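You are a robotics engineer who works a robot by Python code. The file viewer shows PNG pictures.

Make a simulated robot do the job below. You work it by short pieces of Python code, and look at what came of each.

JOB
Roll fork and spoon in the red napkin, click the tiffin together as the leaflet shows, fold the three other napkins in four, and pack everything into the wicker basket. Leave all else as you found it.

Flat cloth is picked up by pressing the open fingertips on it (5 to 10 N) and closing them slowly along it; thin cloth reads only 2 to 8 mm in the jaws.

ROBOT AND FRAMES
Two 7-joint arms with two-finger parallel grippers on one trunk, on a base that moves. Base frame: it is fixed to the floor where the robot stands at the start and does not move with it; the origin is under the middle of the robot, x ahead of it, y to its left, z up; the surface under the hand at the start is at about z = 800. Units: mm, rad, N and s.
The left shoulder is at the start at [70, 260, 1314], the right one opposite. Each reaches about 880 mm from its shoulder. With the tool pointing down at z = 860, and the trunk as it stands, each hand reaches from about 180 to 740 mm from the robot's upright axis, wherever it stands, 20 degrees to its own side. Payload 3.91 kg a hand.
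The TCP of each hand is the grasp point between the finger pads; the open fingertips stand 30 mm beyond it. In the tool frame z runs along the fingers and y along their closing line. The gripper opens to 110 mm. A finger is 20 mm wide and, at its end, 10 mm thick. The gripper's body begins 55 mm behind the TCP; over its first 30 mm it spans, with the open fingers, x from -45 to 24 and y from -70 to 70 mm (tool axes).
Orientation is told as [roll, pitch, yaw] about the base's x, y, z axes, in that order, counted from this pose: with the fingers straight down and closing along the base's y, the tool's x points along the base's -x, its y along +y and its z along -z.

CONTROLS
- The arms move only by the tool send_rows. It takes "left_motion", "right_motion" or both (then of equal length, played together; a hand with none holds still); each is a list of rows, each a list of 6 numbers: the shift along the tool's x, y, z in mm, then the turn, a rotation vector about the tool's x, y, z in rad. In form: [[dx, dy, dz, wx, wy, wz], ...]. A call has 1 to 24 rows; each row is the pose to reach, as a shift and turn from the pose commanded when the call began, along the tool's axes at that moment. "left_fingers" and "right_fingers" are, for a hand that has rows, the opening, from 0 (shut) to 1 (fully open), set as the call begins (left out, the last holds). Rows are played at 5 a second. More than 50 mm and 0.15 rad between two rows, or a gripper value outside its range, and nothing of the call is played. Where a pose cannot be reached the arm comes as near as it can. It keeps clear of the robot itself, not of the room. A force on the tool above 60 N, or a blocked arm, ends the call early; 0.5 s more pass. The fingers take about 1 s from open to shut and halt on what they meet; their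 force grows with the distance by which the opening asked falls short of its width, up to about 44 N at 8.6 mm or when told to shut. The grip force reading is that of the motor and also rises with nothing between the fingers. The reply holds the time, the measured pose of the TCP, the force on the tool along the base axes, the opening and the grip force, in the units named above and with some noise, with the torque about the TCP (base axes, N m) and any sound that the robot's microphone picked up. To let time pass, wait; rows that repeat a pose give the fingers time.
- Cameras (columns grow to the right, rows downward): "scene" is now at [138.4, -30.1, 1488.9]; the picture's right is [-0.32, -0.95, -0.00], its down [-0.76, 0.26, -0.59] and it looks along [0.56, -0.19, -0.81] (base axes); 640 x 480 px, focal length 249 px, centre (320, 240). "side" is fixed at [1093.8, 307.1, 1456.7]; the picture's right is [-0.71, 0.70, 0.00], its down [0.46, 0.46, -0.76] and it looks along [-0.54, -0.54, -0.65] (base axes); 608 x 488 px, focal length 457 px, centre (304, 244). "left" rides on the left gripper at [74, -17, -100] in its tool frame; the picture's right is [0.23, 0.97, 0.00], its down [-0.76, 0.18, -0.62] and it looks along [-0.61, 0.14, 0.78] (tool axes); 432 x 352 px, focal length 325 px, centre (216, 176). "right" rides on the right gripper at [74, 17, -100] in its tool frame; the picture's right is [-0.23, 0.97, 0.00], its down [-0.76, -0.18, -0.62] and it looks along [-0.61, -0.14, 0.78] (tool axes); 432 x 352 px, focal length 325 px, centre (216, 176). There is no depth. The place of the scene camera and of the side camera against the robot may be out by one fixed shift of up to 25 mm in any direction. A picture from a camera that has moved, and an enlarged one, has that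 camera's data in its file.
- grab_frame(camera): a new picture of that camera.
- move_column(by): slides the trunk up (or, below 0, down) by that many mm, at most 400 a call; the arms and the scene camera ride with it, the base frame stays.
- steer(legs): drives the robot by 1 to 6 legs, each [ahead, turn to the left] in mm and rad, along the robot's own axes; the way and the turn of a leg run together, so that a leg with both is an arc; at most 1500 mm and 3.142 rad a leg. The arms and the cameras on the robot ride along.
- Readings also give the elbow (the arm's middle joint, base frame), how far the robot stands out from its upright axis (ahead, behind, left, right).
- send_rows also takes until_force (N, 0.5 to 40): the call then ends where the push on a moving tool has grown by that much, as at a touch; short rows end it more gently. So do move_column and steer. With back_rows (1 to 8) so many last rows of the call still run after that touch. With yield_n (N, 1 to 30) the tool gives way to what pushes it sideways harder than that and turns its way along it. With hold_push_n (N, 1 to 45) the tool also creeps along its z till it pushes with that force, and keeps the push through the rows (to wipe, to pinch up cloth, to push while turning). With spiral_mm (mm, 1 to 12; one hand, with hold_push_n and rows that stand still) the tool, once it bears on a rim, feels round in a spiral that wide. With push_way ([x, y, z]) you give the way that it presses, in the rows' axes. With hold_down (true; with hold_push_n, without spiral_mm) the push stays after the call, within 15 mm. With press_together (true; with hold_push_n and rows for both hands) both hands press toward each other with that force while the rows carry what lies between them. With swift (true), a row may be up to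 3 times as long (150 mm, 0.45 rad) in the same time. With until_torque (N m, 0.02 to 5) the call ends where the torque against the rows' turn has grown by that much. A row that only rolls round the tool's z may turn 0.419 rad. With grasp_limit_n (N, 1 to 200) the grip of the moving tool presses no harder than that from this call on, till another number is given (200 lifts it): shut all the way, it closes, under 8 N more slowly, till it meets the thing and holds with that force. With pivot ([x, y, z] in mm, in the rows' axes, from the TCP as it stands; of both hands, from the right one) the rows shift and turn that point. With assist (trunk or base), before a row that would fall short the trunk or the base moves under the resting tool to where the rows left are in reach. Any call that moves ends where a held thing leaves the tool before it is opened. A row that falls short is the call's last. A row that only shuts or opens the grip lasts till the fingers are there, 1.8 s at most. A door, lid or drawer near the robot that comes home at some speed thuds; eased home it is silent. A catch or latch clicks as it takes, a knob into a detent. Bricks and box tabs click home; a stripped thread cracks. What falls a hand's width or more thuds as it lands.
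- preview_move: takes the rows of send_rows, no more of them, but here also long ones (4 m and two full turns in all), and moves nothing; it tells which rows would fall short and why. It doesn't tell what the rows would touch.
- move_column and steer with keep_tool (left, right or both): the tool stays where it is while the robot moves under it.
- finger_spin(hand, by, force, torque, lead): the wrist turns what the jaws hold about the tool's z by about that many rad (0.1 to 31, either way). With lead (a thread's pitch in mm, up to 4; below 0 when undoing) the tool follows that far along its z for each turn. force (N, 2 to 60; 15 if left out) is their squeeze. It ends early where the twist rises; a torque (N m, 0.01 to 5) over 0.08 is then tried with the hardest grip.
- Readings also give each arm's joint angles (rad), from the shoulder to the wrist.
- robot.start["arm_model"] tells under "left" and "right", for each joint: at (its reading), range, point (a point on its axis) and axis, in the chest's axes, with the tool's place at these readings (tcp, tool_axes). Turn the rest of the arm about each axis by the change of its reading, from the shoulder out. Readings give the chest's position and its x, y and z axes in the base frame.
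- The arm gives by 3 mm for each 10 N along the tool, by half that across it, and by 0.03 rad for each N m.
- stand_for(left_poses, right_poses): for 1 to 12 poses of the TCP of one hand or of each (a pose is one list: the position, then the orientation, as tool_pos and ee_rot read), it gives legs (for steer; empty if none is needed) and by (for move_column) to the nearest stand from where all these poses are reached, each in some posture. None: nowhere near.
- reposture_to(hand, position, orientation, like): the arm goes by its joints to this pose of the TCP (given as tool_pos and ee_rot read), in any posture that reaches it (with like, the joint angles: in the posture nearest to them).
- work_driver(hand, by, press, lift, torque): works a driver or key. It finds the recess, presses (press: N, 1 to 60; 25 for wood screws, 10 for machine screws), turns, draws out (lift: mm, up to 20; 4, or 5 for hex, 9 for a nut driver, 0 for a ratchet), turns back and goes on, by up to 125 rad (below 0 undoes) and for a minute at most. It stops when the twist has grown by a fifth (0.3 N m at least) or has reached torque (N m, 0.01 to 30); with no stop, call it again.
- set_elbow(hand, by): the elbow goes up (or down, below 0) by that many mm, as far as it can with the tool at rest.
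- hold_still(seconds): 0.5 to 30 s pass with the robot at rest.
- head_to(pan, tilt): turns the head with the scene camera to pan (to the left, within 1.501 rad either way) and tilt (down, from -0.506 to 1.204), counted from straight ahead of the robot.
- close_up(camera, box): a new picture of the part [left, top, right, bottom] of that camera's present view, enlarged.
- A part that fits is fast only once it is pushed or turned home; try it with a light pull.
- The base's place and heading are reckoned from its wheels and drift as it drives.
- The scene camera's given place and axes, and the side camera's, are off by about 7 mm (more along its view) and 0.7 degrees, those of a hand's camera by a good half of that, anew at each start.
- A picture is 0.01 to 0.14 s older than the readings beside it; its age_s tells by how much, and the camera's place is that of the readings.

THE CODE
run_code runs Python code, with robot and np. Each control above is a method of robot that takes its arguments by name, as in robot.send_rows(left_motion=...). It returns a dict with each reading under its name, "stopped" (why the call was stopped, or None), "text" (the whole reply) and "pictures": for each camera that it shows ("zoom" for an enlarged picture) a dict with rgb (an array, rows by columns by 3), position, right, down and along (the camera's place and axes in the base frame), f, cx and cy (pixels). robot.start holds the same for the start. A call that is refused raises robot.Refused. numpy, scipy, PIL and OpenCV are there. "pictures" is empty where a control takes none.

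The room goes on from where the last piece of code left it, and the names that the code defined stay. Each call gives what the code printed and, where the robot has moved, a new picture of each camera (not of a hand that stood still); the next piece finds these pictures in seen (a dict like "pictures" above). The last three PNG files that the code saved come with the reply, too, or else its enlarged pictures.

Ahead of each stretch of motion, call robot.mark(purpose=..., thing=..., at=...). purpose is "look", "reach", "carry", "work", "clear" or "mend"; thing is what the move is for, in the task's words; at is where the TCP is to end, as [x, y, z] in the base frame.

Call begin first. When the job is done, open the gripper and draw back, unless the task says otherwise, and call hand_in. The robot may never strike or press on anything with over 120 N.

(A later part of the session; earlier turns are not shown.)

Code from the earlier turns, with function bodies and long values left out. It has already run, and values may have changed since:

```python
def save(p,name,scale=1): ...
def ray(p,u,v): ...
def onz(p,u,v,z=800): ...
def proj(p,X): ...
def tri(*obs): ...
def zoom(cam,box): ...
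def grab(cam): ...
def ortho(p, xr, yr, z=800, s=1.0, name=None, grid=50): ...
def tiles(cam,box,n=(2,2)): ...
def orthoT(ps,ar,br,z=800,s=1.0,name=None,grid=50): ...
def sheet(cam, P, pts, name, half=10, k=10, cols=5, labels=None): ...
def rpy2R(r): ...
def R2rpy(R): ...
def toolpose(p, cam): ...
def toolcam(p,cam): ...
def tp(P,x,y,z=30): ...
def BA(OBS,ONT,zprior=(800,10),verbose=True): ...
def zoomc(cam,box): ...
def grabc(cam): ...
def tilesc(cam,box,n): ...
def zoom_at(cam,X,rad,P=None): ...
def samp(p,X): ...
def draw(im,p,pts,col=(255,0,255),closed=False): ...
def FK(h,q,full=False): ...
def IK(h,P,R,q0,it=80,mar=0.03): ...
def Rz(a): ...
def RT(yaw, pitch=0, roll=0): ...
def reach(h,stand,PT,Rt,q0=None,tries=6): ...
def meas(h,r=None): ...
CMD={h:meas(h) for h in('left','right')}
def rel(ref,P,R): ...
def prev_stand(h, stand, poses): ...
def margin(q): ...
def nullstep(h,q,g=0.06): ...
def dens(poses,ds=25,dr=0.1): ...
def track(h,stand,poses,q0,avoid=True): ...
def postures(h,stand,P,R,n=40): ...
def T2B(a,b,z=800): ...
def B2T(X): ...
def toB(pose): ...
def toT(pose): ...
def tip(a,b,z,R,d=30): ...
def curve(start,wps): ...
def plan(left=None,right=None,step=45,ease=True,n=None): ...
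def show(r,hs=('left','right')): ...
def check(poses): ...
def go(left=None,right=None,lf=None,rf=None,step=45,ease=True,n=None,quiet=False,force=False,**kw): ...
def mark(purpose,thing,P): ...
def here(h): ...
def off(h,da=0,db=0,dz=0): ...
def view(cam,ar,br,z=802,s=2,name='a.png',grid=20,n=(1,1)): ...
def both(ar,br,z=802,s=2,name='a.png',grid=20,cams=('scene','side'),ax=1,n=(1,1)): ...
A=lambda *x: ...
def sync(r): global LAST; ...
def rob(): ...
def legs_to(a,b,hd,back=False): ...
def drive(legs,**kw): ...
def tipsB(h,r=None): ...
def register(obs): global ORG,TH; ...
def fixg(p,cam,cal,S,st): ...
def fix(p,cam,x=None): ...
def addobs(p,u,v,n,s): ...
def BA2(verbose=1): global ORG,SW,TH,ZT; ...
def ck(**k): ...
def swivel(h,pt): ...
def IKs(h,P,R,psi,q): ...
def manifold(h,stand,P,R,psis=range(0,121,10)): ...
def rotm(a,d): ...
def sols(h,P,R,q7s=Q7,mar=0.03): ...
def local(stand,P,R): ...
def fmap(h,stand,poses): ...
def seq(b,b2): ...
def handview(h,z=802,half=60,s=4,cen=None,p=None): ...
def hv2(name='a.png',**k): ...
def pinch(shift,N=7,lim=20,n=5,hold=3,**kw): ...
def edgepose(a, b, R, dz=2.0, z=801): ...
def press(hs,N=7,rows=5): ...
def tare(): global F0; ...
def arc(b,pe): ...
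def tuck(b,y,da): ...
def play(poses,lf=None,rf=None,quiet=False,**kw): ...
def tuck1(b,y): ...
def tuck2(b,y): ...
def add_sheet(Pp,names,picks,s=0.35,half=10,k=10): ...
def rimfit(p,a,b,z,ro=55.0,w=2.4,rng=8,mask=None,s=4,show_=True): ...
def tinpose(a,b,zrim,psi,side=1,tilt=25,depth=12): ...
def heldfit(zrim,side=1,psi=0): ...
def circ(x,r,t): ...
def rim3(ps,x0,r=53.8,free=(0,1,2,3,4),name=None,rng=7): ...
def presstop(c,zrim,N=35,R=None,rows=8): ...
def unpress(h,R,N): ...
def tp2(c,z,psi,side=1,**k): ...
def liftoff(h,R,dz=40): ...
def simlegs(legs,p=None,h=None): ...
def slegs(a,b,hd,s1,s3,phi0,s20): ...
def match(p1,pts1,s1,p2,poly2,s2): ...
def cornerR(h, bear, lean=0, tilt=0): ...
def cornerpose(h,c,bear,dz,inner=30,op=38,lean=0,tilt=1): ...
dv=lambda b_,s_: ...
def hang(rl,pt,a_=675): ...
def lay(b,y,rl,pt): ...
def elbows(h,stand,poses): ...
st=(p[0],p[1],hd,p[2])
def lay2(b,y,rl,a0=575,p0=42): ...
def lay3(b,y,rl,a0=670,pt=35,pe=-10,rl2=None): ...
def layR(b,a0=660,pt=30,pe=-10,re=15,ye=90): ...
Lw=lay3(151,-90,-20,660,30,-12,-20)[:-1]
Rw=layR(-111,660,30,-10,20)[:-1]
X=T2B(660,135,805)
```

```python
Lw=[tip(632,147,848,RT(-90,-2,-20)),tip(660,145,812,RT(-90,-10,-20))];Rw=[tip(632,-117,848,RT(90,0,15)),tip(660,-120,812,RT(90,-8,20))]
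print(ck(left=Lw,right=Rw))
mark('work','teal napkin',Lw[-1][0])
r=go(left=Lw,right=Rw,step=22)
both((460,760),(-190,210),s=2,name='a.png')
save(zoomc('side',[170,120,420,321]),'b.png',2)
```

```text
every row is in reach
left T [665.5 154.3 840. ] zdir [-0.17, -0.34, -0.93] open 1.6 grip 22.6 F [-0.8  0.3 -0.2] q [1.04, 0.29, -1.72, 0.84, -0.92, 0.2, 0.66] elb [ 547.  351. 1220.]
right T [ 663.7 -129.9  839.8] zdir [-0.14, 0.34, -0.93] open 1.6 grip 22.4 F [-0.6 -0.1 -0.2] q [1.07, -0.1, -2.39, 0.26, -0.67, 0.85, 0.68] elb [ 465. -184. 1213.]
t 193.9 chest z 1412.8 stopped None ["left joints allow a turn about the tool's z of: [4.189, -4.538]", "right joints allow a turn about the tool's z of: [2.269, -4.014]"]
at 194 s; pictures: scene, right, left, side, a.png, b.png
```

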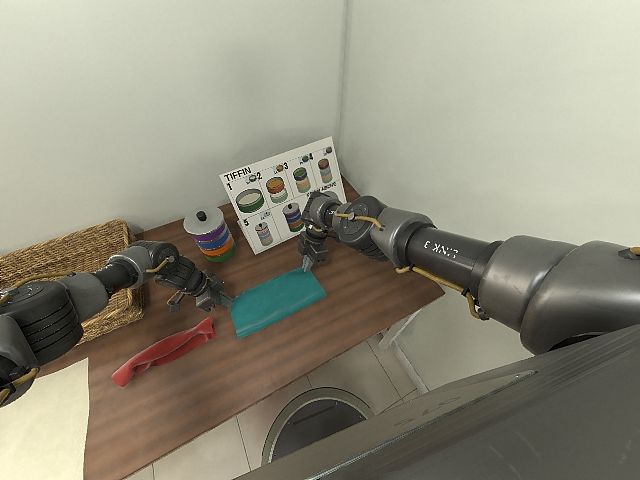

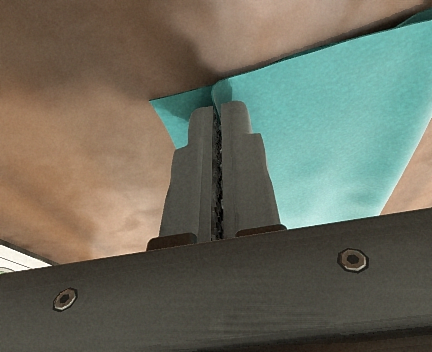

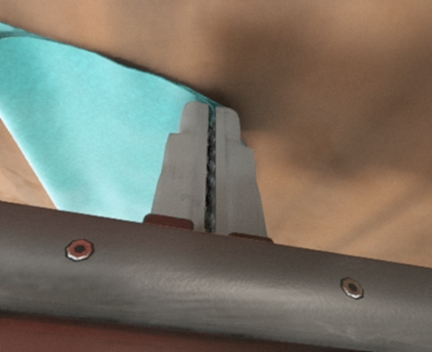

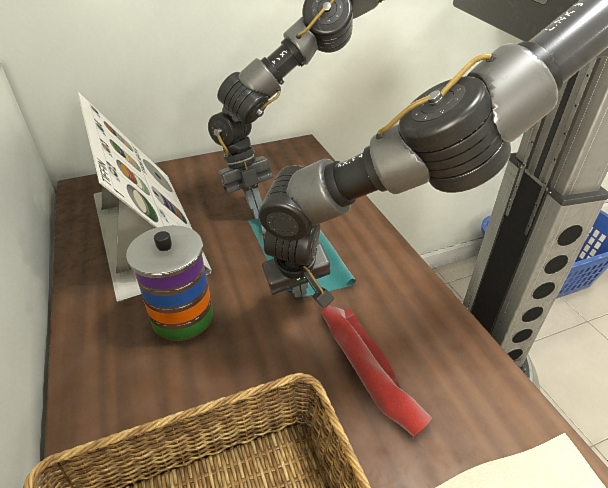

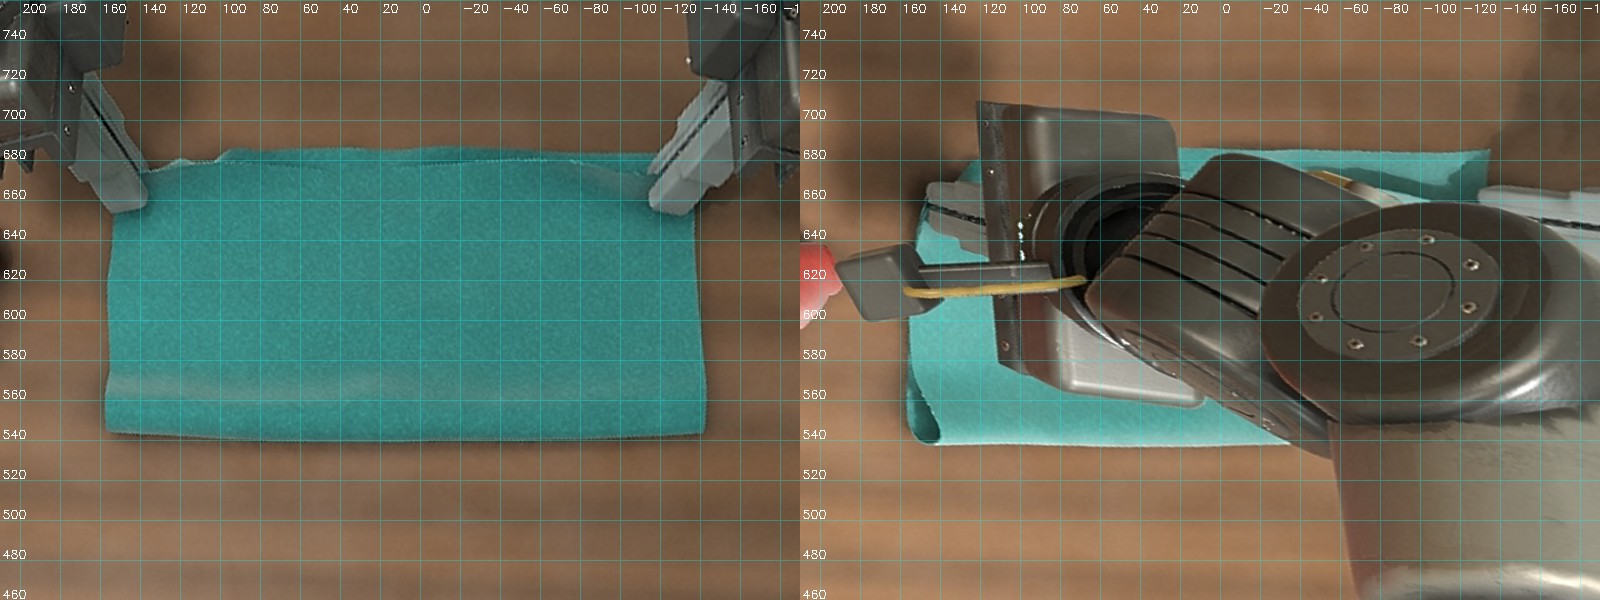

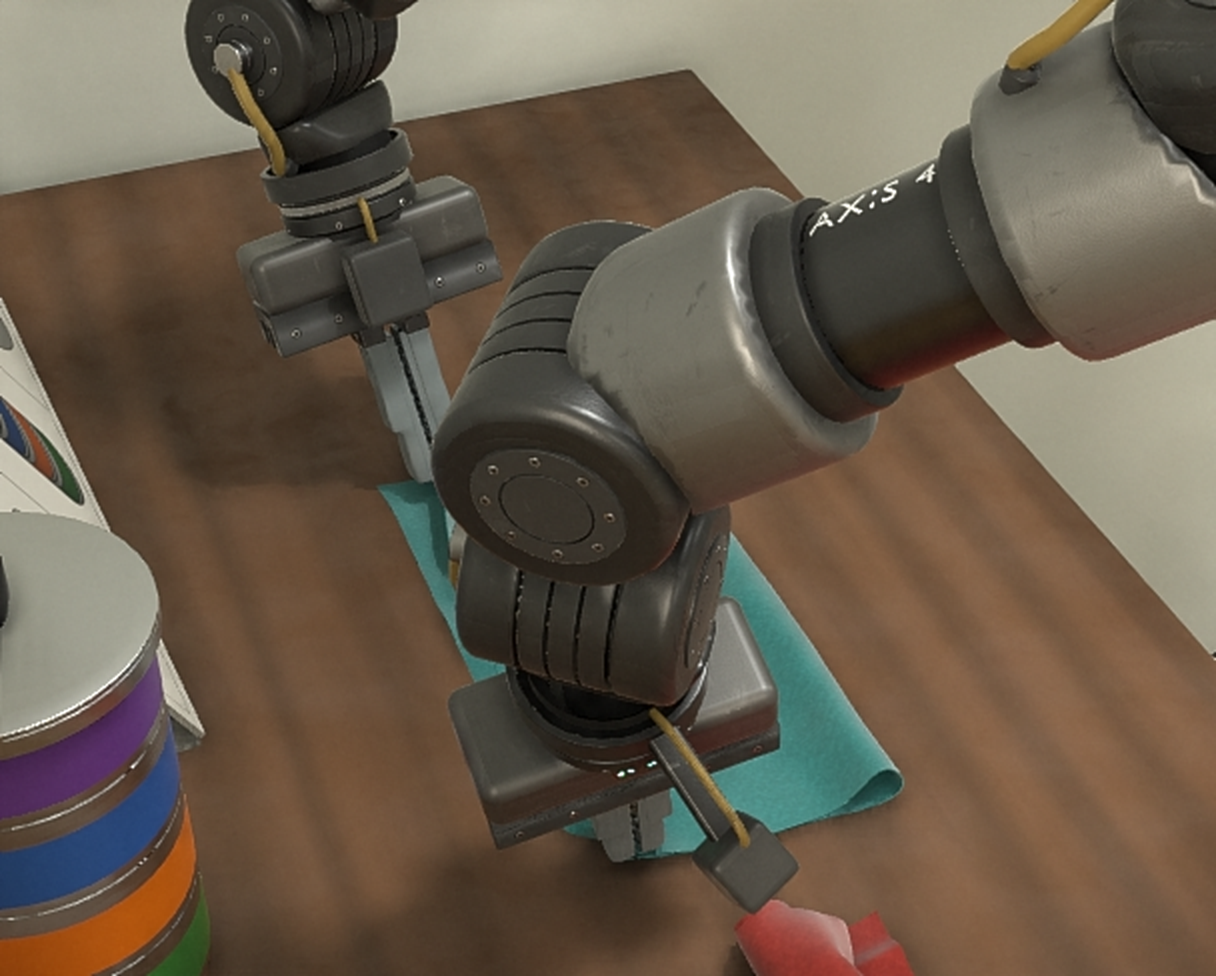

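```python
Lw=[tip(669,146,813,RT(-90,-8,-20)),tip(680,148,822,RT(-90,-4,-20)),tip(684,148,862,RT(-90,4,-16))]
Rw=[tip(669,-121,813,RT(90,-5,20)),tip(680,-123,822,RT(90,0,20)),tip(680,-124,862,RT(90,8,16))]
ps=plan(left=Lw[:1],right=Rw[:1],n=3)
c0=dict(CMD)
for h in CMD: CMD[h]=ps[h][-1]
p2=plan(left=Lw[1:],right=Rw[1:],n=4)
CMD.update(c0)
for h in ps: ps[h]+=p2[h]
print(check(ps))
mark('clear','teal napkin',Lw[-1][0])
if 'short' not in check(ps): r=play(ps,lf=22,rf=22,grasp_limit_n=200)
both((460,760),(-190,210),s=2,name='a.png')
hv2('b.png',half=70)
```

```text
every row is in reach
left T [680.9 156.9 891.1] zdir [0.07, -0.27, -0.96] open 21.6 grip 0.0 F [-0.7 -0.6  0. ] q [1.08, 0.45, -1.65, 1.28, -0.88, -0.22, 0.86] elb [ 548.  411. 1243.]
right T [ 676.3 -132.9  890.9] zdir [0.14, 0.28, -0.95] open 21.6 grip 0.0 F [-0.6 -0.7 -0.1] q [1.16, 0.27, -1.81, 1.04, -0.8, -0.02, 0.62] elb [ 468. -317. 1259.]
t 195.8 chest z 1412.9 stopped None ["left joints allow a turn about the tool's z of: [4.363, -3.84]", "right joints allow a turn about the tool's z of: [4.363, -4.014]"]
at 196 s; pictures: scene, right, left, side, a.png, b.png
```

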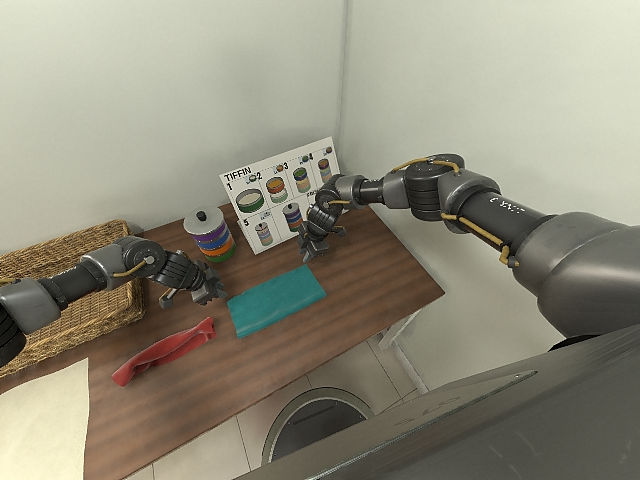

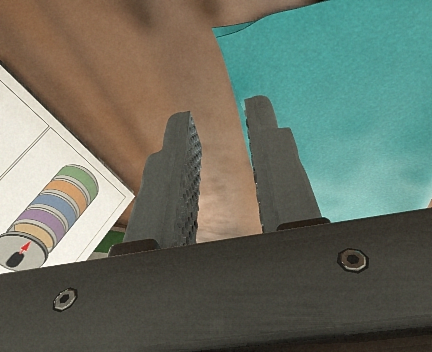

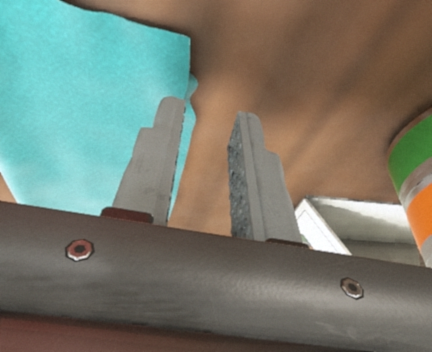

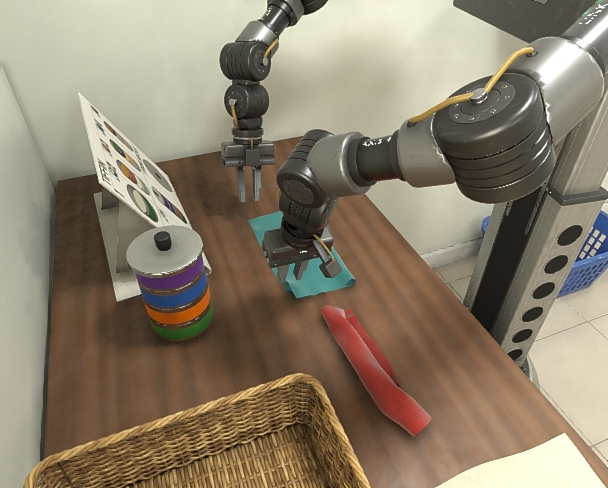

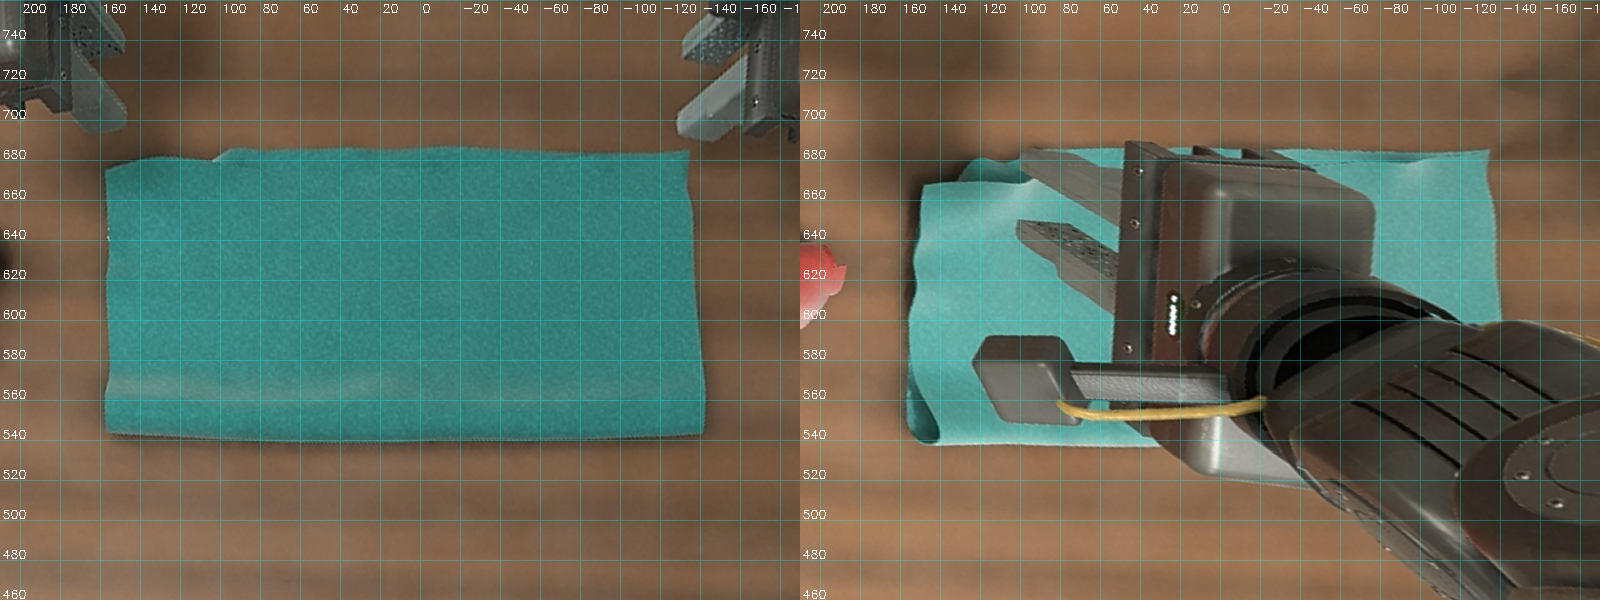

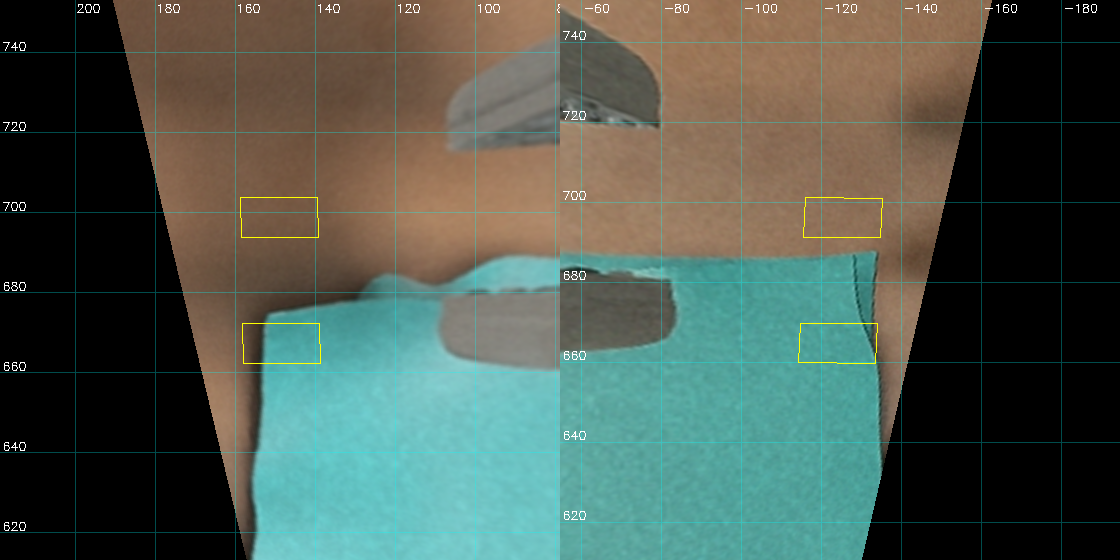

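```python
def fold2(a,b0,b1,yaw,pt,r0,r1,H=105):
    # grip pose, then arc to the other end
    g=edgepose(a,b0,RT(yaw,pt,r0),2)
    pre=edgepose(a,b0,RT(yaw,pt,r0),45)
    arc=[edgepose(a,b0+(b1-b0)*f,RT(yaw,pt,r0+(r1-r0)*f),z) for f,z in((.08,35),(.28,H*.85),(.52,H),(.8,H*.62),(1,14))]
    return pre,g,arc
for nm,b0,b1,r0,r1 in(('R',-132,138,5,-15),('L',150,-122,-5,5)):
  for pl in(5,15):
    for pr in(30,40):
        lp,lg,la=fold2(672,b0,b1,0,pl,r0,r1);rp,rg,ra=fold2(556,b0,b1,0,pr,r0,r1)
        print(nm,pl,pr,'grip',ck(left=[lp,lg],right=[rp,rg])[:130],'| all',ck(left=[lp,lg]+la,right=[rp,rg]+ra)[:130])
```

```text
R 5 30 grip left hand would fall short: row 8, 9, 10, 11, 12, 13, 14 (row 8: the arm would meet the robot's body; short by 10.0 mm and 0.07 ra | all left hand would fall short: row 7, 8, 9, 10, 11, 12, 13, 14, 15 (row 7: the arm would meet the robot's body; short by 8.0 mm and 0
R 5 40 grip left hand would fall short: row 8, 9, 10, 11, 12, 13, 14 (row 8: the arm would meet the robot's body; short by 10.0 mm and 0.07 ra | all left hand would fall short: row 7, 8, 9, 10, 11, 12, 13, 14, 15 (row 7: the arm would meet the robot's body; short by 8.0 mm and 0
R 15 30 grip left hand would fall short: row 8, 9, 10, 11, 12, 13 (row 8: the arm would meet the robot's body; short by 11.0 mm and 0.07 rad; n | all left hand would fall short: row 8, 9, 10, 11, 12, 13, 14 (row 8: the arm would meet the robot's body; short by 10.0 mm and 0.07 ra
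R 15 40 grip left hand would fall short: row 9, 10, 11, 12, 13, 14 (row 9: the arm would meet the robot's body; short by 16.0 mm and 0.122 rad; | all left hand would fall short: row 8, 9, 10, 11, 12, 13, 14 (row 8: the arm would meet the robot's body; short by 10.0 mm and 0.07 ra
L 5 30 grip right hand would fall short: row 12, 13 (row 12: the arm would meet the robot's body; short by 6.0 mm and 0.017 rad; the last pose | all left hand would fall short: row 19, 20, 21 (row 19: the arm would meet the robot's body; short by 22.0 mm and 0.017 rad; no clear 
L 5 40 grip right hand would fall short: row 14 (row 14: the arm would meet the robot's body; short by 11.0 mm and 0.0 rad; the last pose is i | all left hand would fall short: row 19, 20, 21 (row 19: the arm would meet the robot's body; short by 22.0 mm and 0.017 rad; no clear 
L 15 30 grip right hand would fall short: row 12, 13 (row 12: the arm would meet the robot's body; short by 6.0 mm and 0.017 rad; the last pose | all left hand would fall short: row 19, 20, 21 (row 19: the arm would meet the robot's body; short by 7.0 mm and 0.0 rad; no clear pos
L 15 40 grip right hand would fall short: row 14 (row 14: the arm would meet the robot's body; short by 11.0 mm and 0.0 rad; the last pose is i | all left hand would fall short: row 19, 20, 21 (row 19: the arm would meet the robot's body; short by 7.0 mm and 0.0 rad; no clear pos
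at 196 s; pictures: scene, side
```

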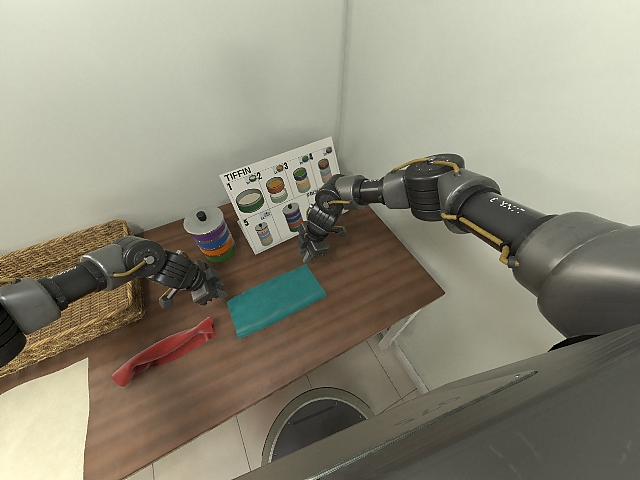

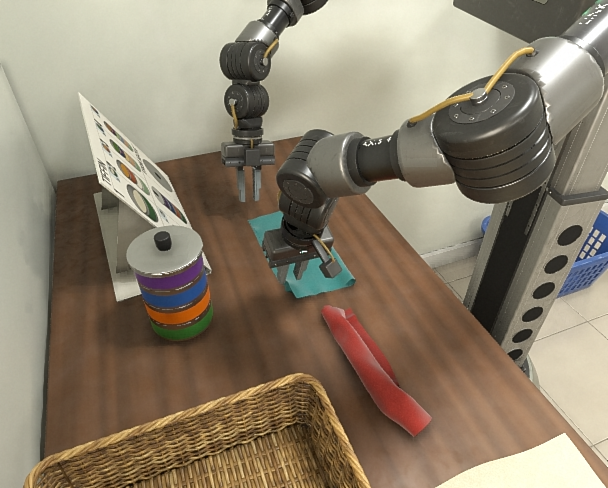

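```python
def short(t): 
    import re
    if 'short' not in t: return 'OK'
    m=re.findall(r'(left|right) hand would fall short: row ([\d, ]+)\(row \d+: ([^;]*); short by ([\d.]+) mm',t)
    return ' & '.join(f"{a[0]}:{b.strip()[:12]} {c[:28]} {d}" for a,b,c,d in m) or t[:80]
for nm,b0,b1,r0,r1 in(('R',-132,138,5,-10),('L',150,-122,-5,0)):
  for yl in(0,-179):
    for pl in(-5,5):
      for pr in(35,48):
        lp,lg,la=fold2(675,b0,b1,yl,pl,r0,r1);rp,rg,ra=fold2(552,b0,b1,0,pr,r0,r1)
        print(nm,yl,pl,pr,'grip',short(check(plan(left=[lp,lg],right=[rp,rg]))),'| all',short(check(plan(left=[lp,lg]+la,right=[rp,rg]+ra))))
```

```text
R 0 -5 35 grip l:7, 8, 9, 10, the arm would meet the robot 23.0 | all l:7, 8, 9, 10, the arm would meet the robot 25.0 & r:22 the arm would meet the robot 5.0
R 0 -5 48 grip l:7, 8, 9, 10, the arm would meet the robot 23.0 | all l:7, 8, 9, 10, the arm would meet the robot 25.0 & r:21, 22 the arm would meet the robot 19.0
R 0 5 35 grip l:7, 8, 9, 10, joint 2 at its end (1 is at  6.0 | all l:7, 8, 9, 10, the arm would meet the robot 17.0 & r:21 the arm would meet the robot 6.0
R 0 5 48 grip l:7, 8, 9, 10, joint 2 at its end (1 is at  6.0 | all l:7, 8, 9, 10, the arm would meet the robot 9.0 & r:21, 22 the arm would meet the robot 19.0
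R -179 -5 35 grip l:7, 8, 9, 10, joint 2 at its end (1 is at  25.0 | all l:6, 7, 8, 9,  the arm would meet the robot 4.0 & r:22 the arm would meet the robot 5.0
R -179 -5 48 grip l:7, 8, 9, 10, joint 2 at its end (1 is at  25.0 | all l:6, 7, 8, 9,  the arm would meet the robot 4.0 & r:21, 22 the arm would meet the robot 19.0
R -179 5 35 grip l:7, 8, 9, 10, the arm would meet the robot 9.0 | all l:7, 8, 9, 10, the arm would meet the robot 11.0 & r:22 the arm would meet the robot 5.0
R -179 5 48 grip l:7, 8, 9, 10, the arm would meet the robot 9.0 | all l:7, 8, 9, 10, the arm would meet the robot 11.0 & r:21, 22 the arm would meet the robot 19.0
L 0 -5 35 grip r:14 the arm would meet the robot 13.0 | all l:19, 20, 21 joint 2, 3, 7 at its end (1  38.0
L 0 -5 48 grip r:14 the arm would meet the robot 21.0 | all l:19, 20, 21 joint 2, 3, 7 at its end (1  38.0
L 0 5 35 grip r:13 the arm would meet the robot 13.0 | all l:19, 20, 21 the arm would meet the robot 11.0
L 0 5 48 grip r:14 the arm would meet the robot 21.0 | all l:19, 20, 21 the arm would meet the robot 11.0
L -179 -5 35 grip r:13 the arm would meet the robot 13.0 | all l:19, 20, 21 joint 2, 3 at its end (1 is  39.0
L -179 -5 48 grip r:14 the arm would meet the robot 21.0 | all l:19, 20, 21 joint 2, 3 at its end (1 is  39.0
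L -179 5 35 grip r:14 the arm would meet the robot 13.0 | all l:19, 20, 21 the arm would meet the robot 11.0
L -179 5 48 grip r:14 the arm would meet the robot 21.0 | all l:19, 20, 21 the arm would meet the robot 11.0
at 196 s; pictures: scene, side
```

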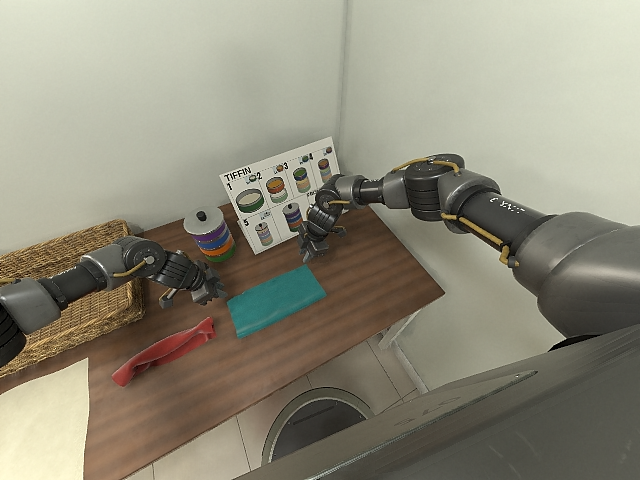

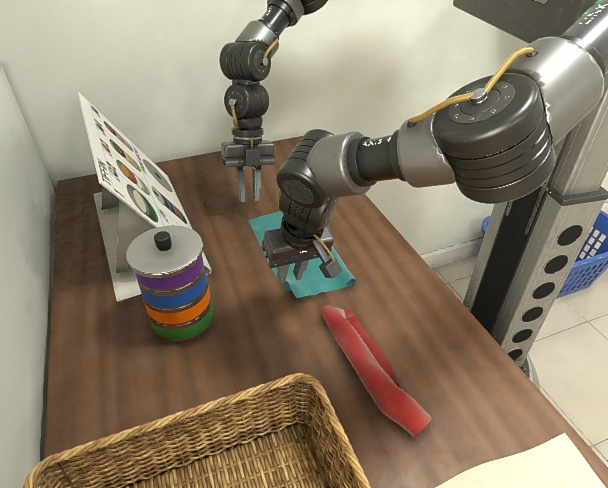

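```python
for pl in(0,8):
  for pr in(20,28):
    for rl1 in(-12,-22):
        lp,lg,la=fold2(661,144,-118,0,pl,-4,rl1);rp,rg,ra=fold2(555,150,-126,0,pr,-3,15)
        print(pl,pr,rl1,'grip',short(check(plan(left=[lp,lg],right=[rp,rg]))),'| all',short(check(plan(left=[lp,lg]+la,right=[rp,rg]+ra))))
```

```text
0 20 -12 grip r:12, 13, 14 the arm would meet the robot 2.0 | all l:20, 21 the arm would meet the robot 22.0 & r:12 the arm would meet the robot 23.0
0 20 -22 grip r:12, 13, 14 the arm would meet the robot 2.0 | all l:21 the arm would meet the robot 21.0 & r:12 the arm would meet the robot 23.0
0 28 -12 grip r:14 the arm would meet the robot 16.0 | all l:20, 21 the arm would meet the robot 22.0
0 28 -22 grip r:14 the arm would meet the robot 16.0 | all l:21 the arm would meet the robot 21.0
8 20 -12 grip r:12, 13 the arm would meet the robot 23.0 | all l:20, 21 the arm would meet the robot 10.0 & r:12 the arm would meet the robot 23.0
8 20 -22 grip r:12, 13 the arm would meet the robot 23.0 | all r:12 the arm would meet the robot 23.0
8 28 -12 grip r:13 the arm would meet the robot 16.0 | all l:20, 21 the arm would meet the robot 10.0
8 28 -22 grip r:13 the arm would meet the robot 16.0 | all OK
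at 196 s; pictures: scene, side
```

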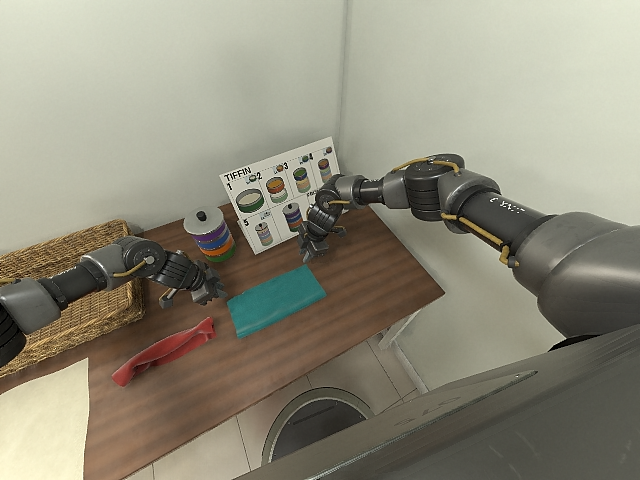

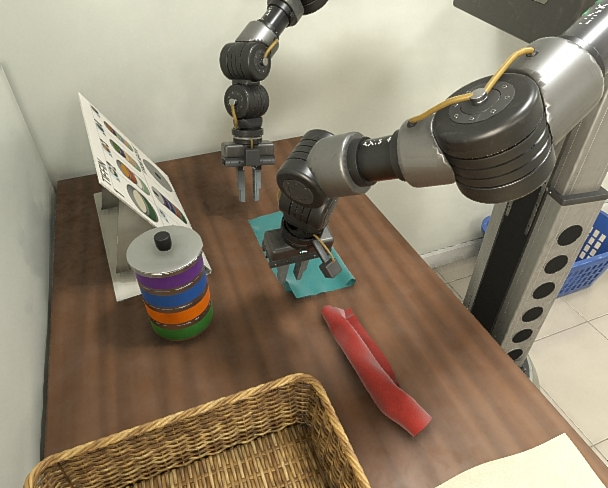

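```python
def mapS(S,poses):
    p,hd=rob();M=Rz(np.radians(hd));out=[]
    for P_,R_t in poses:
        P2,R2=local(S,P_,R_t);out.append((M@P2+p,M@R2))
    return out
def ckS(S,step=45,**k): return short(check(plan(step=step,**{h:mapS(S,w) for h,w in k.items()})))
def trial(S,pl=8,pr=30,rl1=-10,rr1=15,tl=-4,tr=-3):
    lp,lg,la=fold2(661,144,-118,0,pl,tl,rl1);rp,rg,ra=fold2(555,150,-126,0,pr,tr,rr1)
    return 'grip '+ckS(S,left=[lp,lg],right=[rp,rg])+' | all '+ckS(S,left=[lp,lg]+la,right=[rp,rg]+ra)
for S in[(111,74.5,-8.6,1413),(111,74.5,-8.6,1360),(111,74.5,-8.6,1300),(111,74.5,-8.6,1240),(60,82,-8.6,1413),(60,82,-8.6,1320),(160,67,-8.6,1413)]:
    print(S,trial(S))
```

```text
(111, 74.5, -8.6, 1413) grip r:13 the arm would meet the robot 8.0 | all l:20, 21 the arm would meet the robot 18.0
(111, 74.5, -8.6, 1360) grip OK | all l:21 the arm would meet the robot 14.0
(111, 74.5, -8.6, 1300) grip r:12, 13, 14 joint 5, 7 at its end (1 is  3.0 | all r:12, 13, 14,  joint 5, 7 at its end (1 is  3.0
(111, 74.5, -8.6, 1240) grip r:11, 12, 13,  joint 5, 7 at its end (1 is  8.0 | all l:21, 22 the arm would meet the other 18.0 & r:11, 12, 13,  joint 5, 7 at its end (1 is  9.0
(60, 82, -8.6, 1413) grip r:13 the arm would meet the robot 22.0 | all l:19, 20, 21 the arm would meet the robot 6.0
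(60, 82, -8.6, 1320) grip OK | all l:20, 21 the arm would meet the robot 7.0
(160, 67, -8.6, 1413) grip r:14 the arm would meet the robot 15.0 | all OK
at 196 s; pictures: scene, side
```

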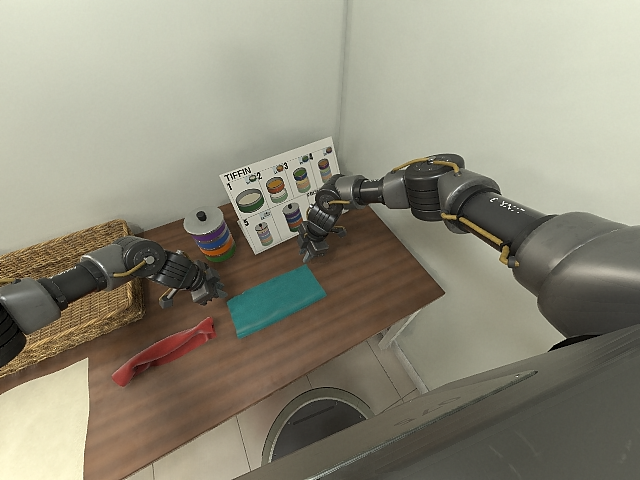

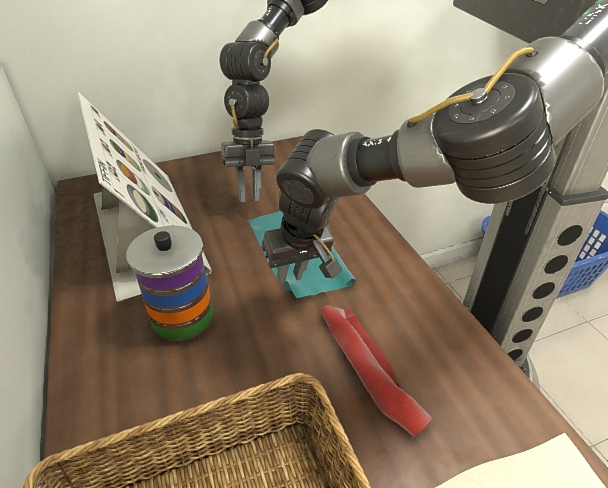

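```python
for zc in(1360,1340):
    S=(111,74.5,-8.6,zc)
    for pl,pr,rl1 in((8,30,-18),(12,32,-12),(12,32,-20),(16,36,-12),(4,28,-22)):
        print(zc,pl,pr,rl1,trial(S,pl,pr,rl1))
S=(111,74.5,-8.6,1350)
rp,rg,ra=fold2(555,150,-126,0,32,-3,15);elbows('right',S,[rp,rg]+ra);fmap('right',S,[rp,rg]+ra)
lp,lg,la=fold2(661,144,-118,0,10,-4,-18);fmap('left',S,[lp,lg]+la)
```

```text
1360 8 30 -18 grip OK | all OK
1360 12 32 -12 grip OK | all OK
1360 12 32 -20 grip OK | all OK
1360 16 36 -12 grip OK | all OK
1360 4 28 -22 grip OK | all OK
1340 8 30 -18 grip OK | all OK
1340 12 32 -12 grip OK | all OK
1340 12 32 -20 grip OK | all OK
1340 16 36 -12 grip OK | all OK
1340 4 28 -22 grip OK | all r:20 the arm would meet the robot 4.0
[548. 152. 877.] elbow b range (np.float64(-137.0), np.float64(-51.0))
[548. 152. 834.] elbow b range (np.float64(-133.0), np.float64(-55.0))
[548. 129. 867.] elbow b range (np.float64(-163.0), np.float64(-45.0))
[548.  72. 921.] elbow b range (np.float64(-216.0), np.float64(-112.0))
[548.   3. 937.] elbow b range (np.float64(-259.0), np.float64(-129.0))
[548. -77. 896.] elbow b range (np.float64(-384.0), np.float64(-54.0))
[ 548. -134.  845.] elbow b range (np.float64(-432.0), np.float64(-78.0))
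                      -3        -2        -1        0         1         2         3
 548  152  877 p  32 |                             OOOOOOOOOOOOOOOOOOOOOOOOOOOOOOO |
 548  152  834 p  32 |                               dOOOOOOOOOOOOOOOOOOOOOOOOOOO  |
 548  129  867 p  32 |                           ddOOOOOOOOOOOOOOOOOOOOOOOOOOOOOOO |
 548   72  921 p  32 | OO                             OOOOOOOOOddddddddddd         |
 548    3  937 p  32 | OOO                           OOOOddddddddddddd             |
 548  -77  896 p  32 |                      ddddddddddddddddddddddddddddddOOOOOOOO |
 548 -134  845 p  32 |                               dddddddddddddddddOOOOOOO      |
                      -3        -2        -1        0         1         2         3
 666  146  877 p  10 |                        dddddddddddddddddddd            OOOO |
 666  146  834 p  10 |                   ddddddddddddddddddddddddddddddddddddOOOOO |
 666  126  867 p  10 |                       ddddddddddddddddddddddd        ddOOOO |
 666   75  921 p  10 |                          ddddddddddddddddddd            dOO |
 666   14  937 p  10 | O                        dddddddddddddddddddd           dOO |
 666  -57  896 p  10 | O                               ddddddddddddddddddddddOOOOO |
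 666 -108  845 p  10 |                                      dddddddddddddddOOOOOOO |
at 196 s; pictures: scene, side
```

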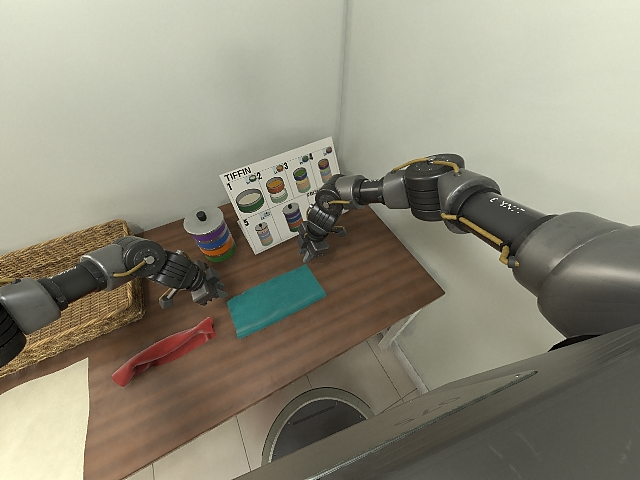

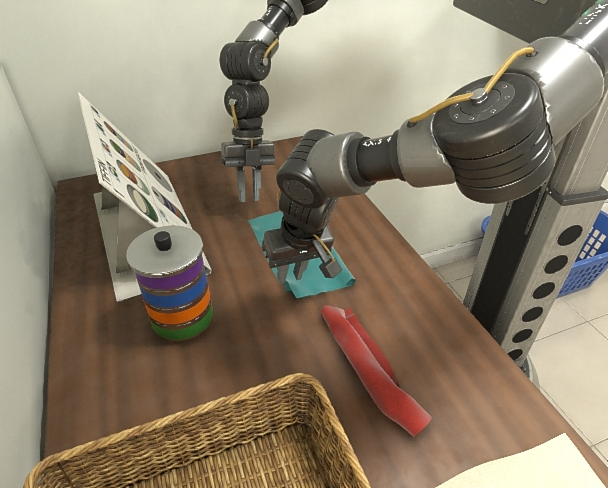

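```python
RL=RT(0,10,-4);RR=RT(0,31,-3)
Lw=[edgepose(661,144,RL,95)];Rw=[tip(600,-10,885,RT(45,22,8)),edgepose(555,152,RR,95)]
print(ck(left=Lw,right=Rw))
mark('reach','teal napkin',edgepose(661,144,RL,37)[0])
r=go(left=Lw,right=Rw,lf=32,rf=32,quiet=True)
r=robot.move_column(by=-58);sync(r);show(r)
hv2('a.png',half=60,z=804)
save(zoomc('side',[200,170,420,347]),'b.png',2)
```

```text
every row is in reach
left T [666.3 146.5 869.6] zdir [0.17, -0.07, -0.98] open 31.6 grip 0.0 F [-0.5  0.2 -0.1] q [0.97, 0.38, -1.31, 1.4, -1.3, -0.66, 2.55] elb [ 538.  386. 1156.]
right T [549.4 154.9 870.2] zdir [0.51, -0.05, -0.86] open 31.6 grip 0.0 F [-0.5 -0.2 -0.4] q [0.72, -0.26, -1.41, 1.24, -1.07, -1.4, 2.33] elb [ 400. -105. 1089.]
t 200.1 chest z 1355.0 stopped None []
at 200 s; pictures: scene, right, left, side, a.png, b.png
```

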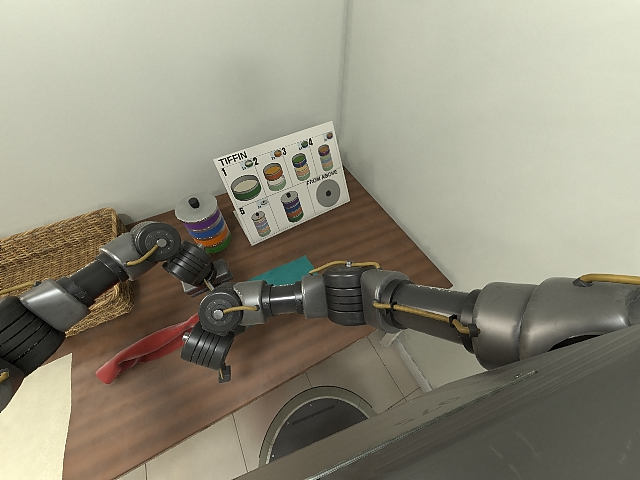

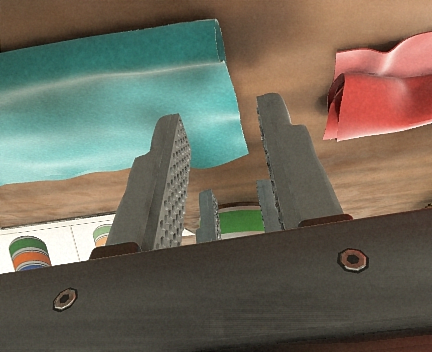

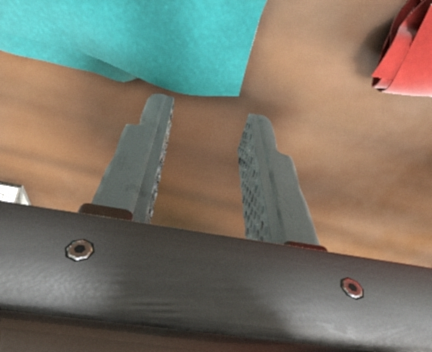

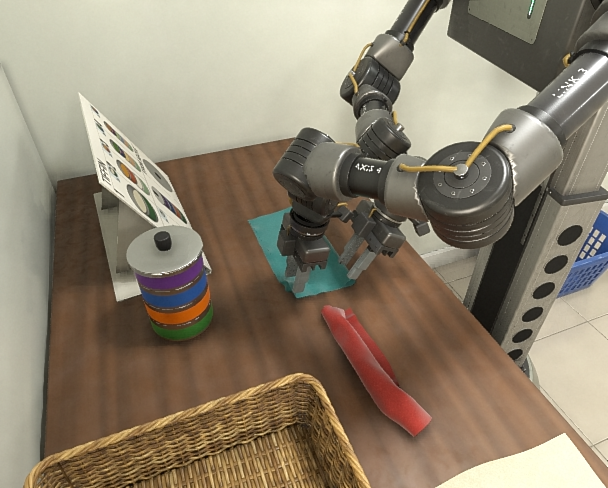

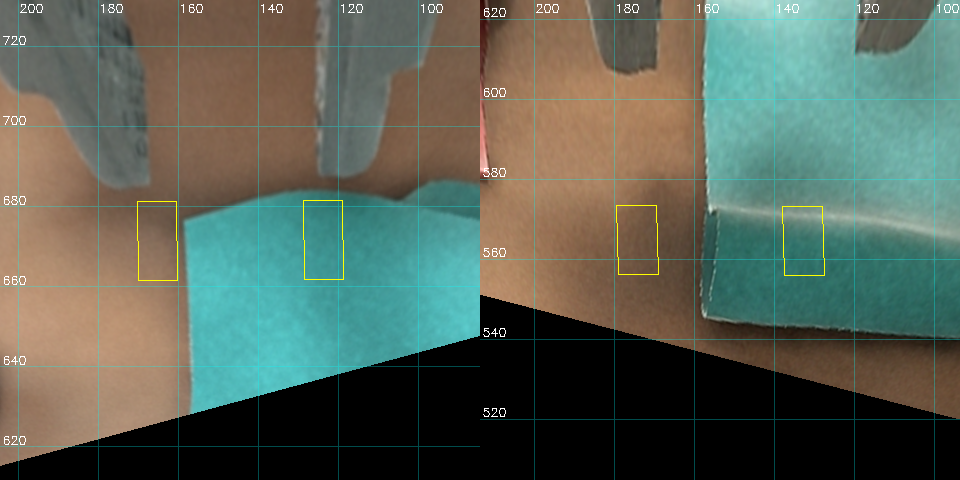

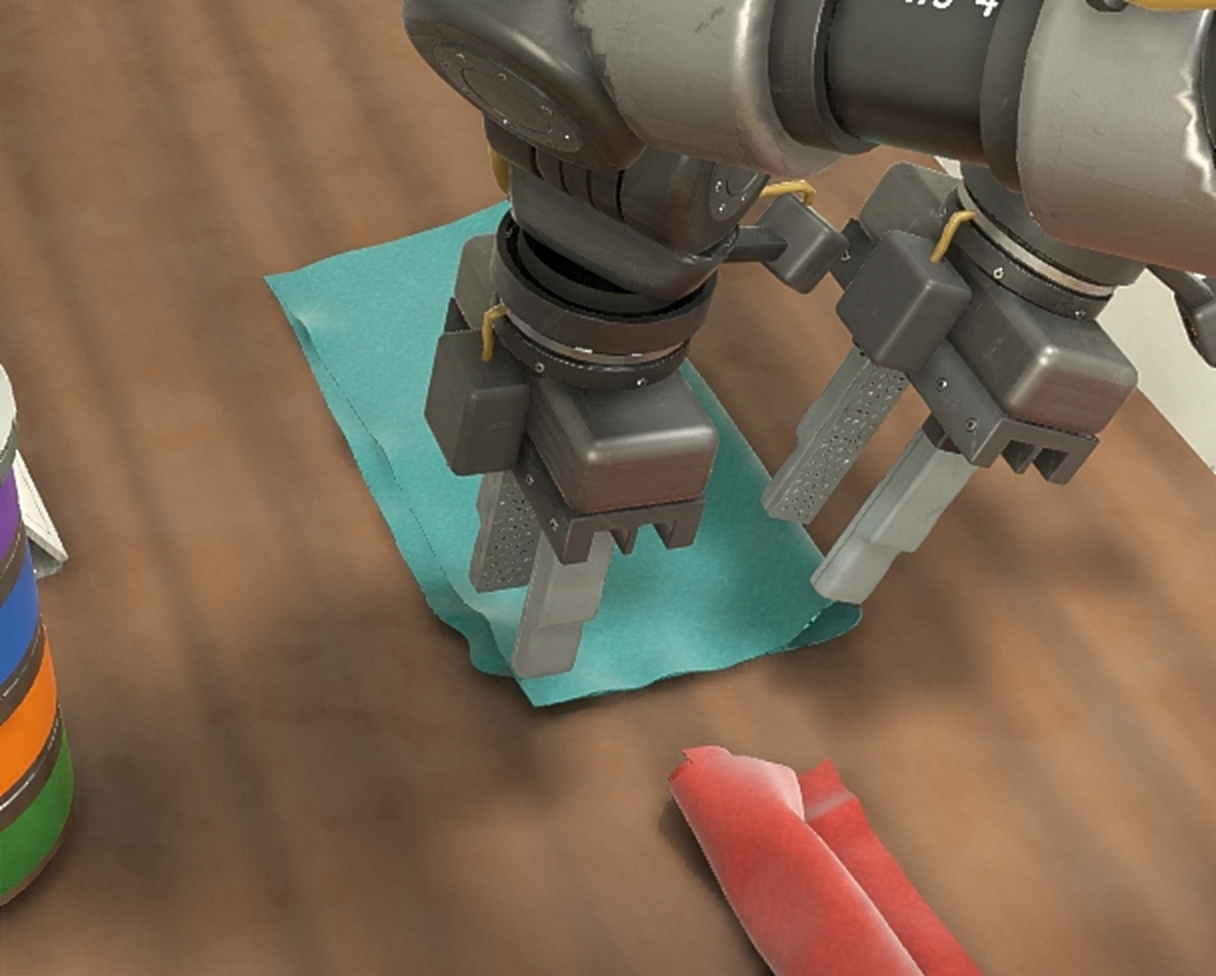

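```python
tare()
Lw=[edgepose(647,146,RL,3)];Rw=[edgepose(553,152,RR,3)]
mark('reach','teal napkin',Lw[-1][0])
r=go(left=Lw,right=Rw,lf=36,rf=32,step=20,quiet=True)
r,pw=press(['left','right'],7)
print(pw, here('right')[1].T@A(0,0,-1))
hv2('a.png',half=50,z=803)
save(zoom_at('side',T2B(610,150,810),80),'b.png',2)
```

```text
left T [651.9 147.4 832.9] zdir [0.17, -0.06, -0.98] open 35.6 grip 0.0 F [1.2 0.  7.8] q [0.91, 0.37, -1.34, 1.36, -1.19, -0.69, 2.47] elb [ 525.  385. 1136.]
right T [547.1 153.2 831.7] zdir [0.52, -0.04, -0.85] open 31.6 grip 0.0 F [-1.8 -0.4  7.8] q [0.76, -0.25, -1.61, 1.16, -0.85, -1.27, 2.3] elb [ 406. -107. 1095.]
t 202.2 chest z 1355.2 stopped None ["left joints allow a turn about the tool's z of: [6.109, -2.269]", "right joints allow a turn about the tool's z of: [1.745, -0.524]"]
{'left': [0.26, 0.11, 0.09], 'right': [0.01, -0.14, -0.02]}
[0.17322517943366067, 0.0697564737441253, 0.9824088108221352] [0.5 0.  0.9]
at 202 s; pictures: scene, right, left, side, a.png, b.png
```

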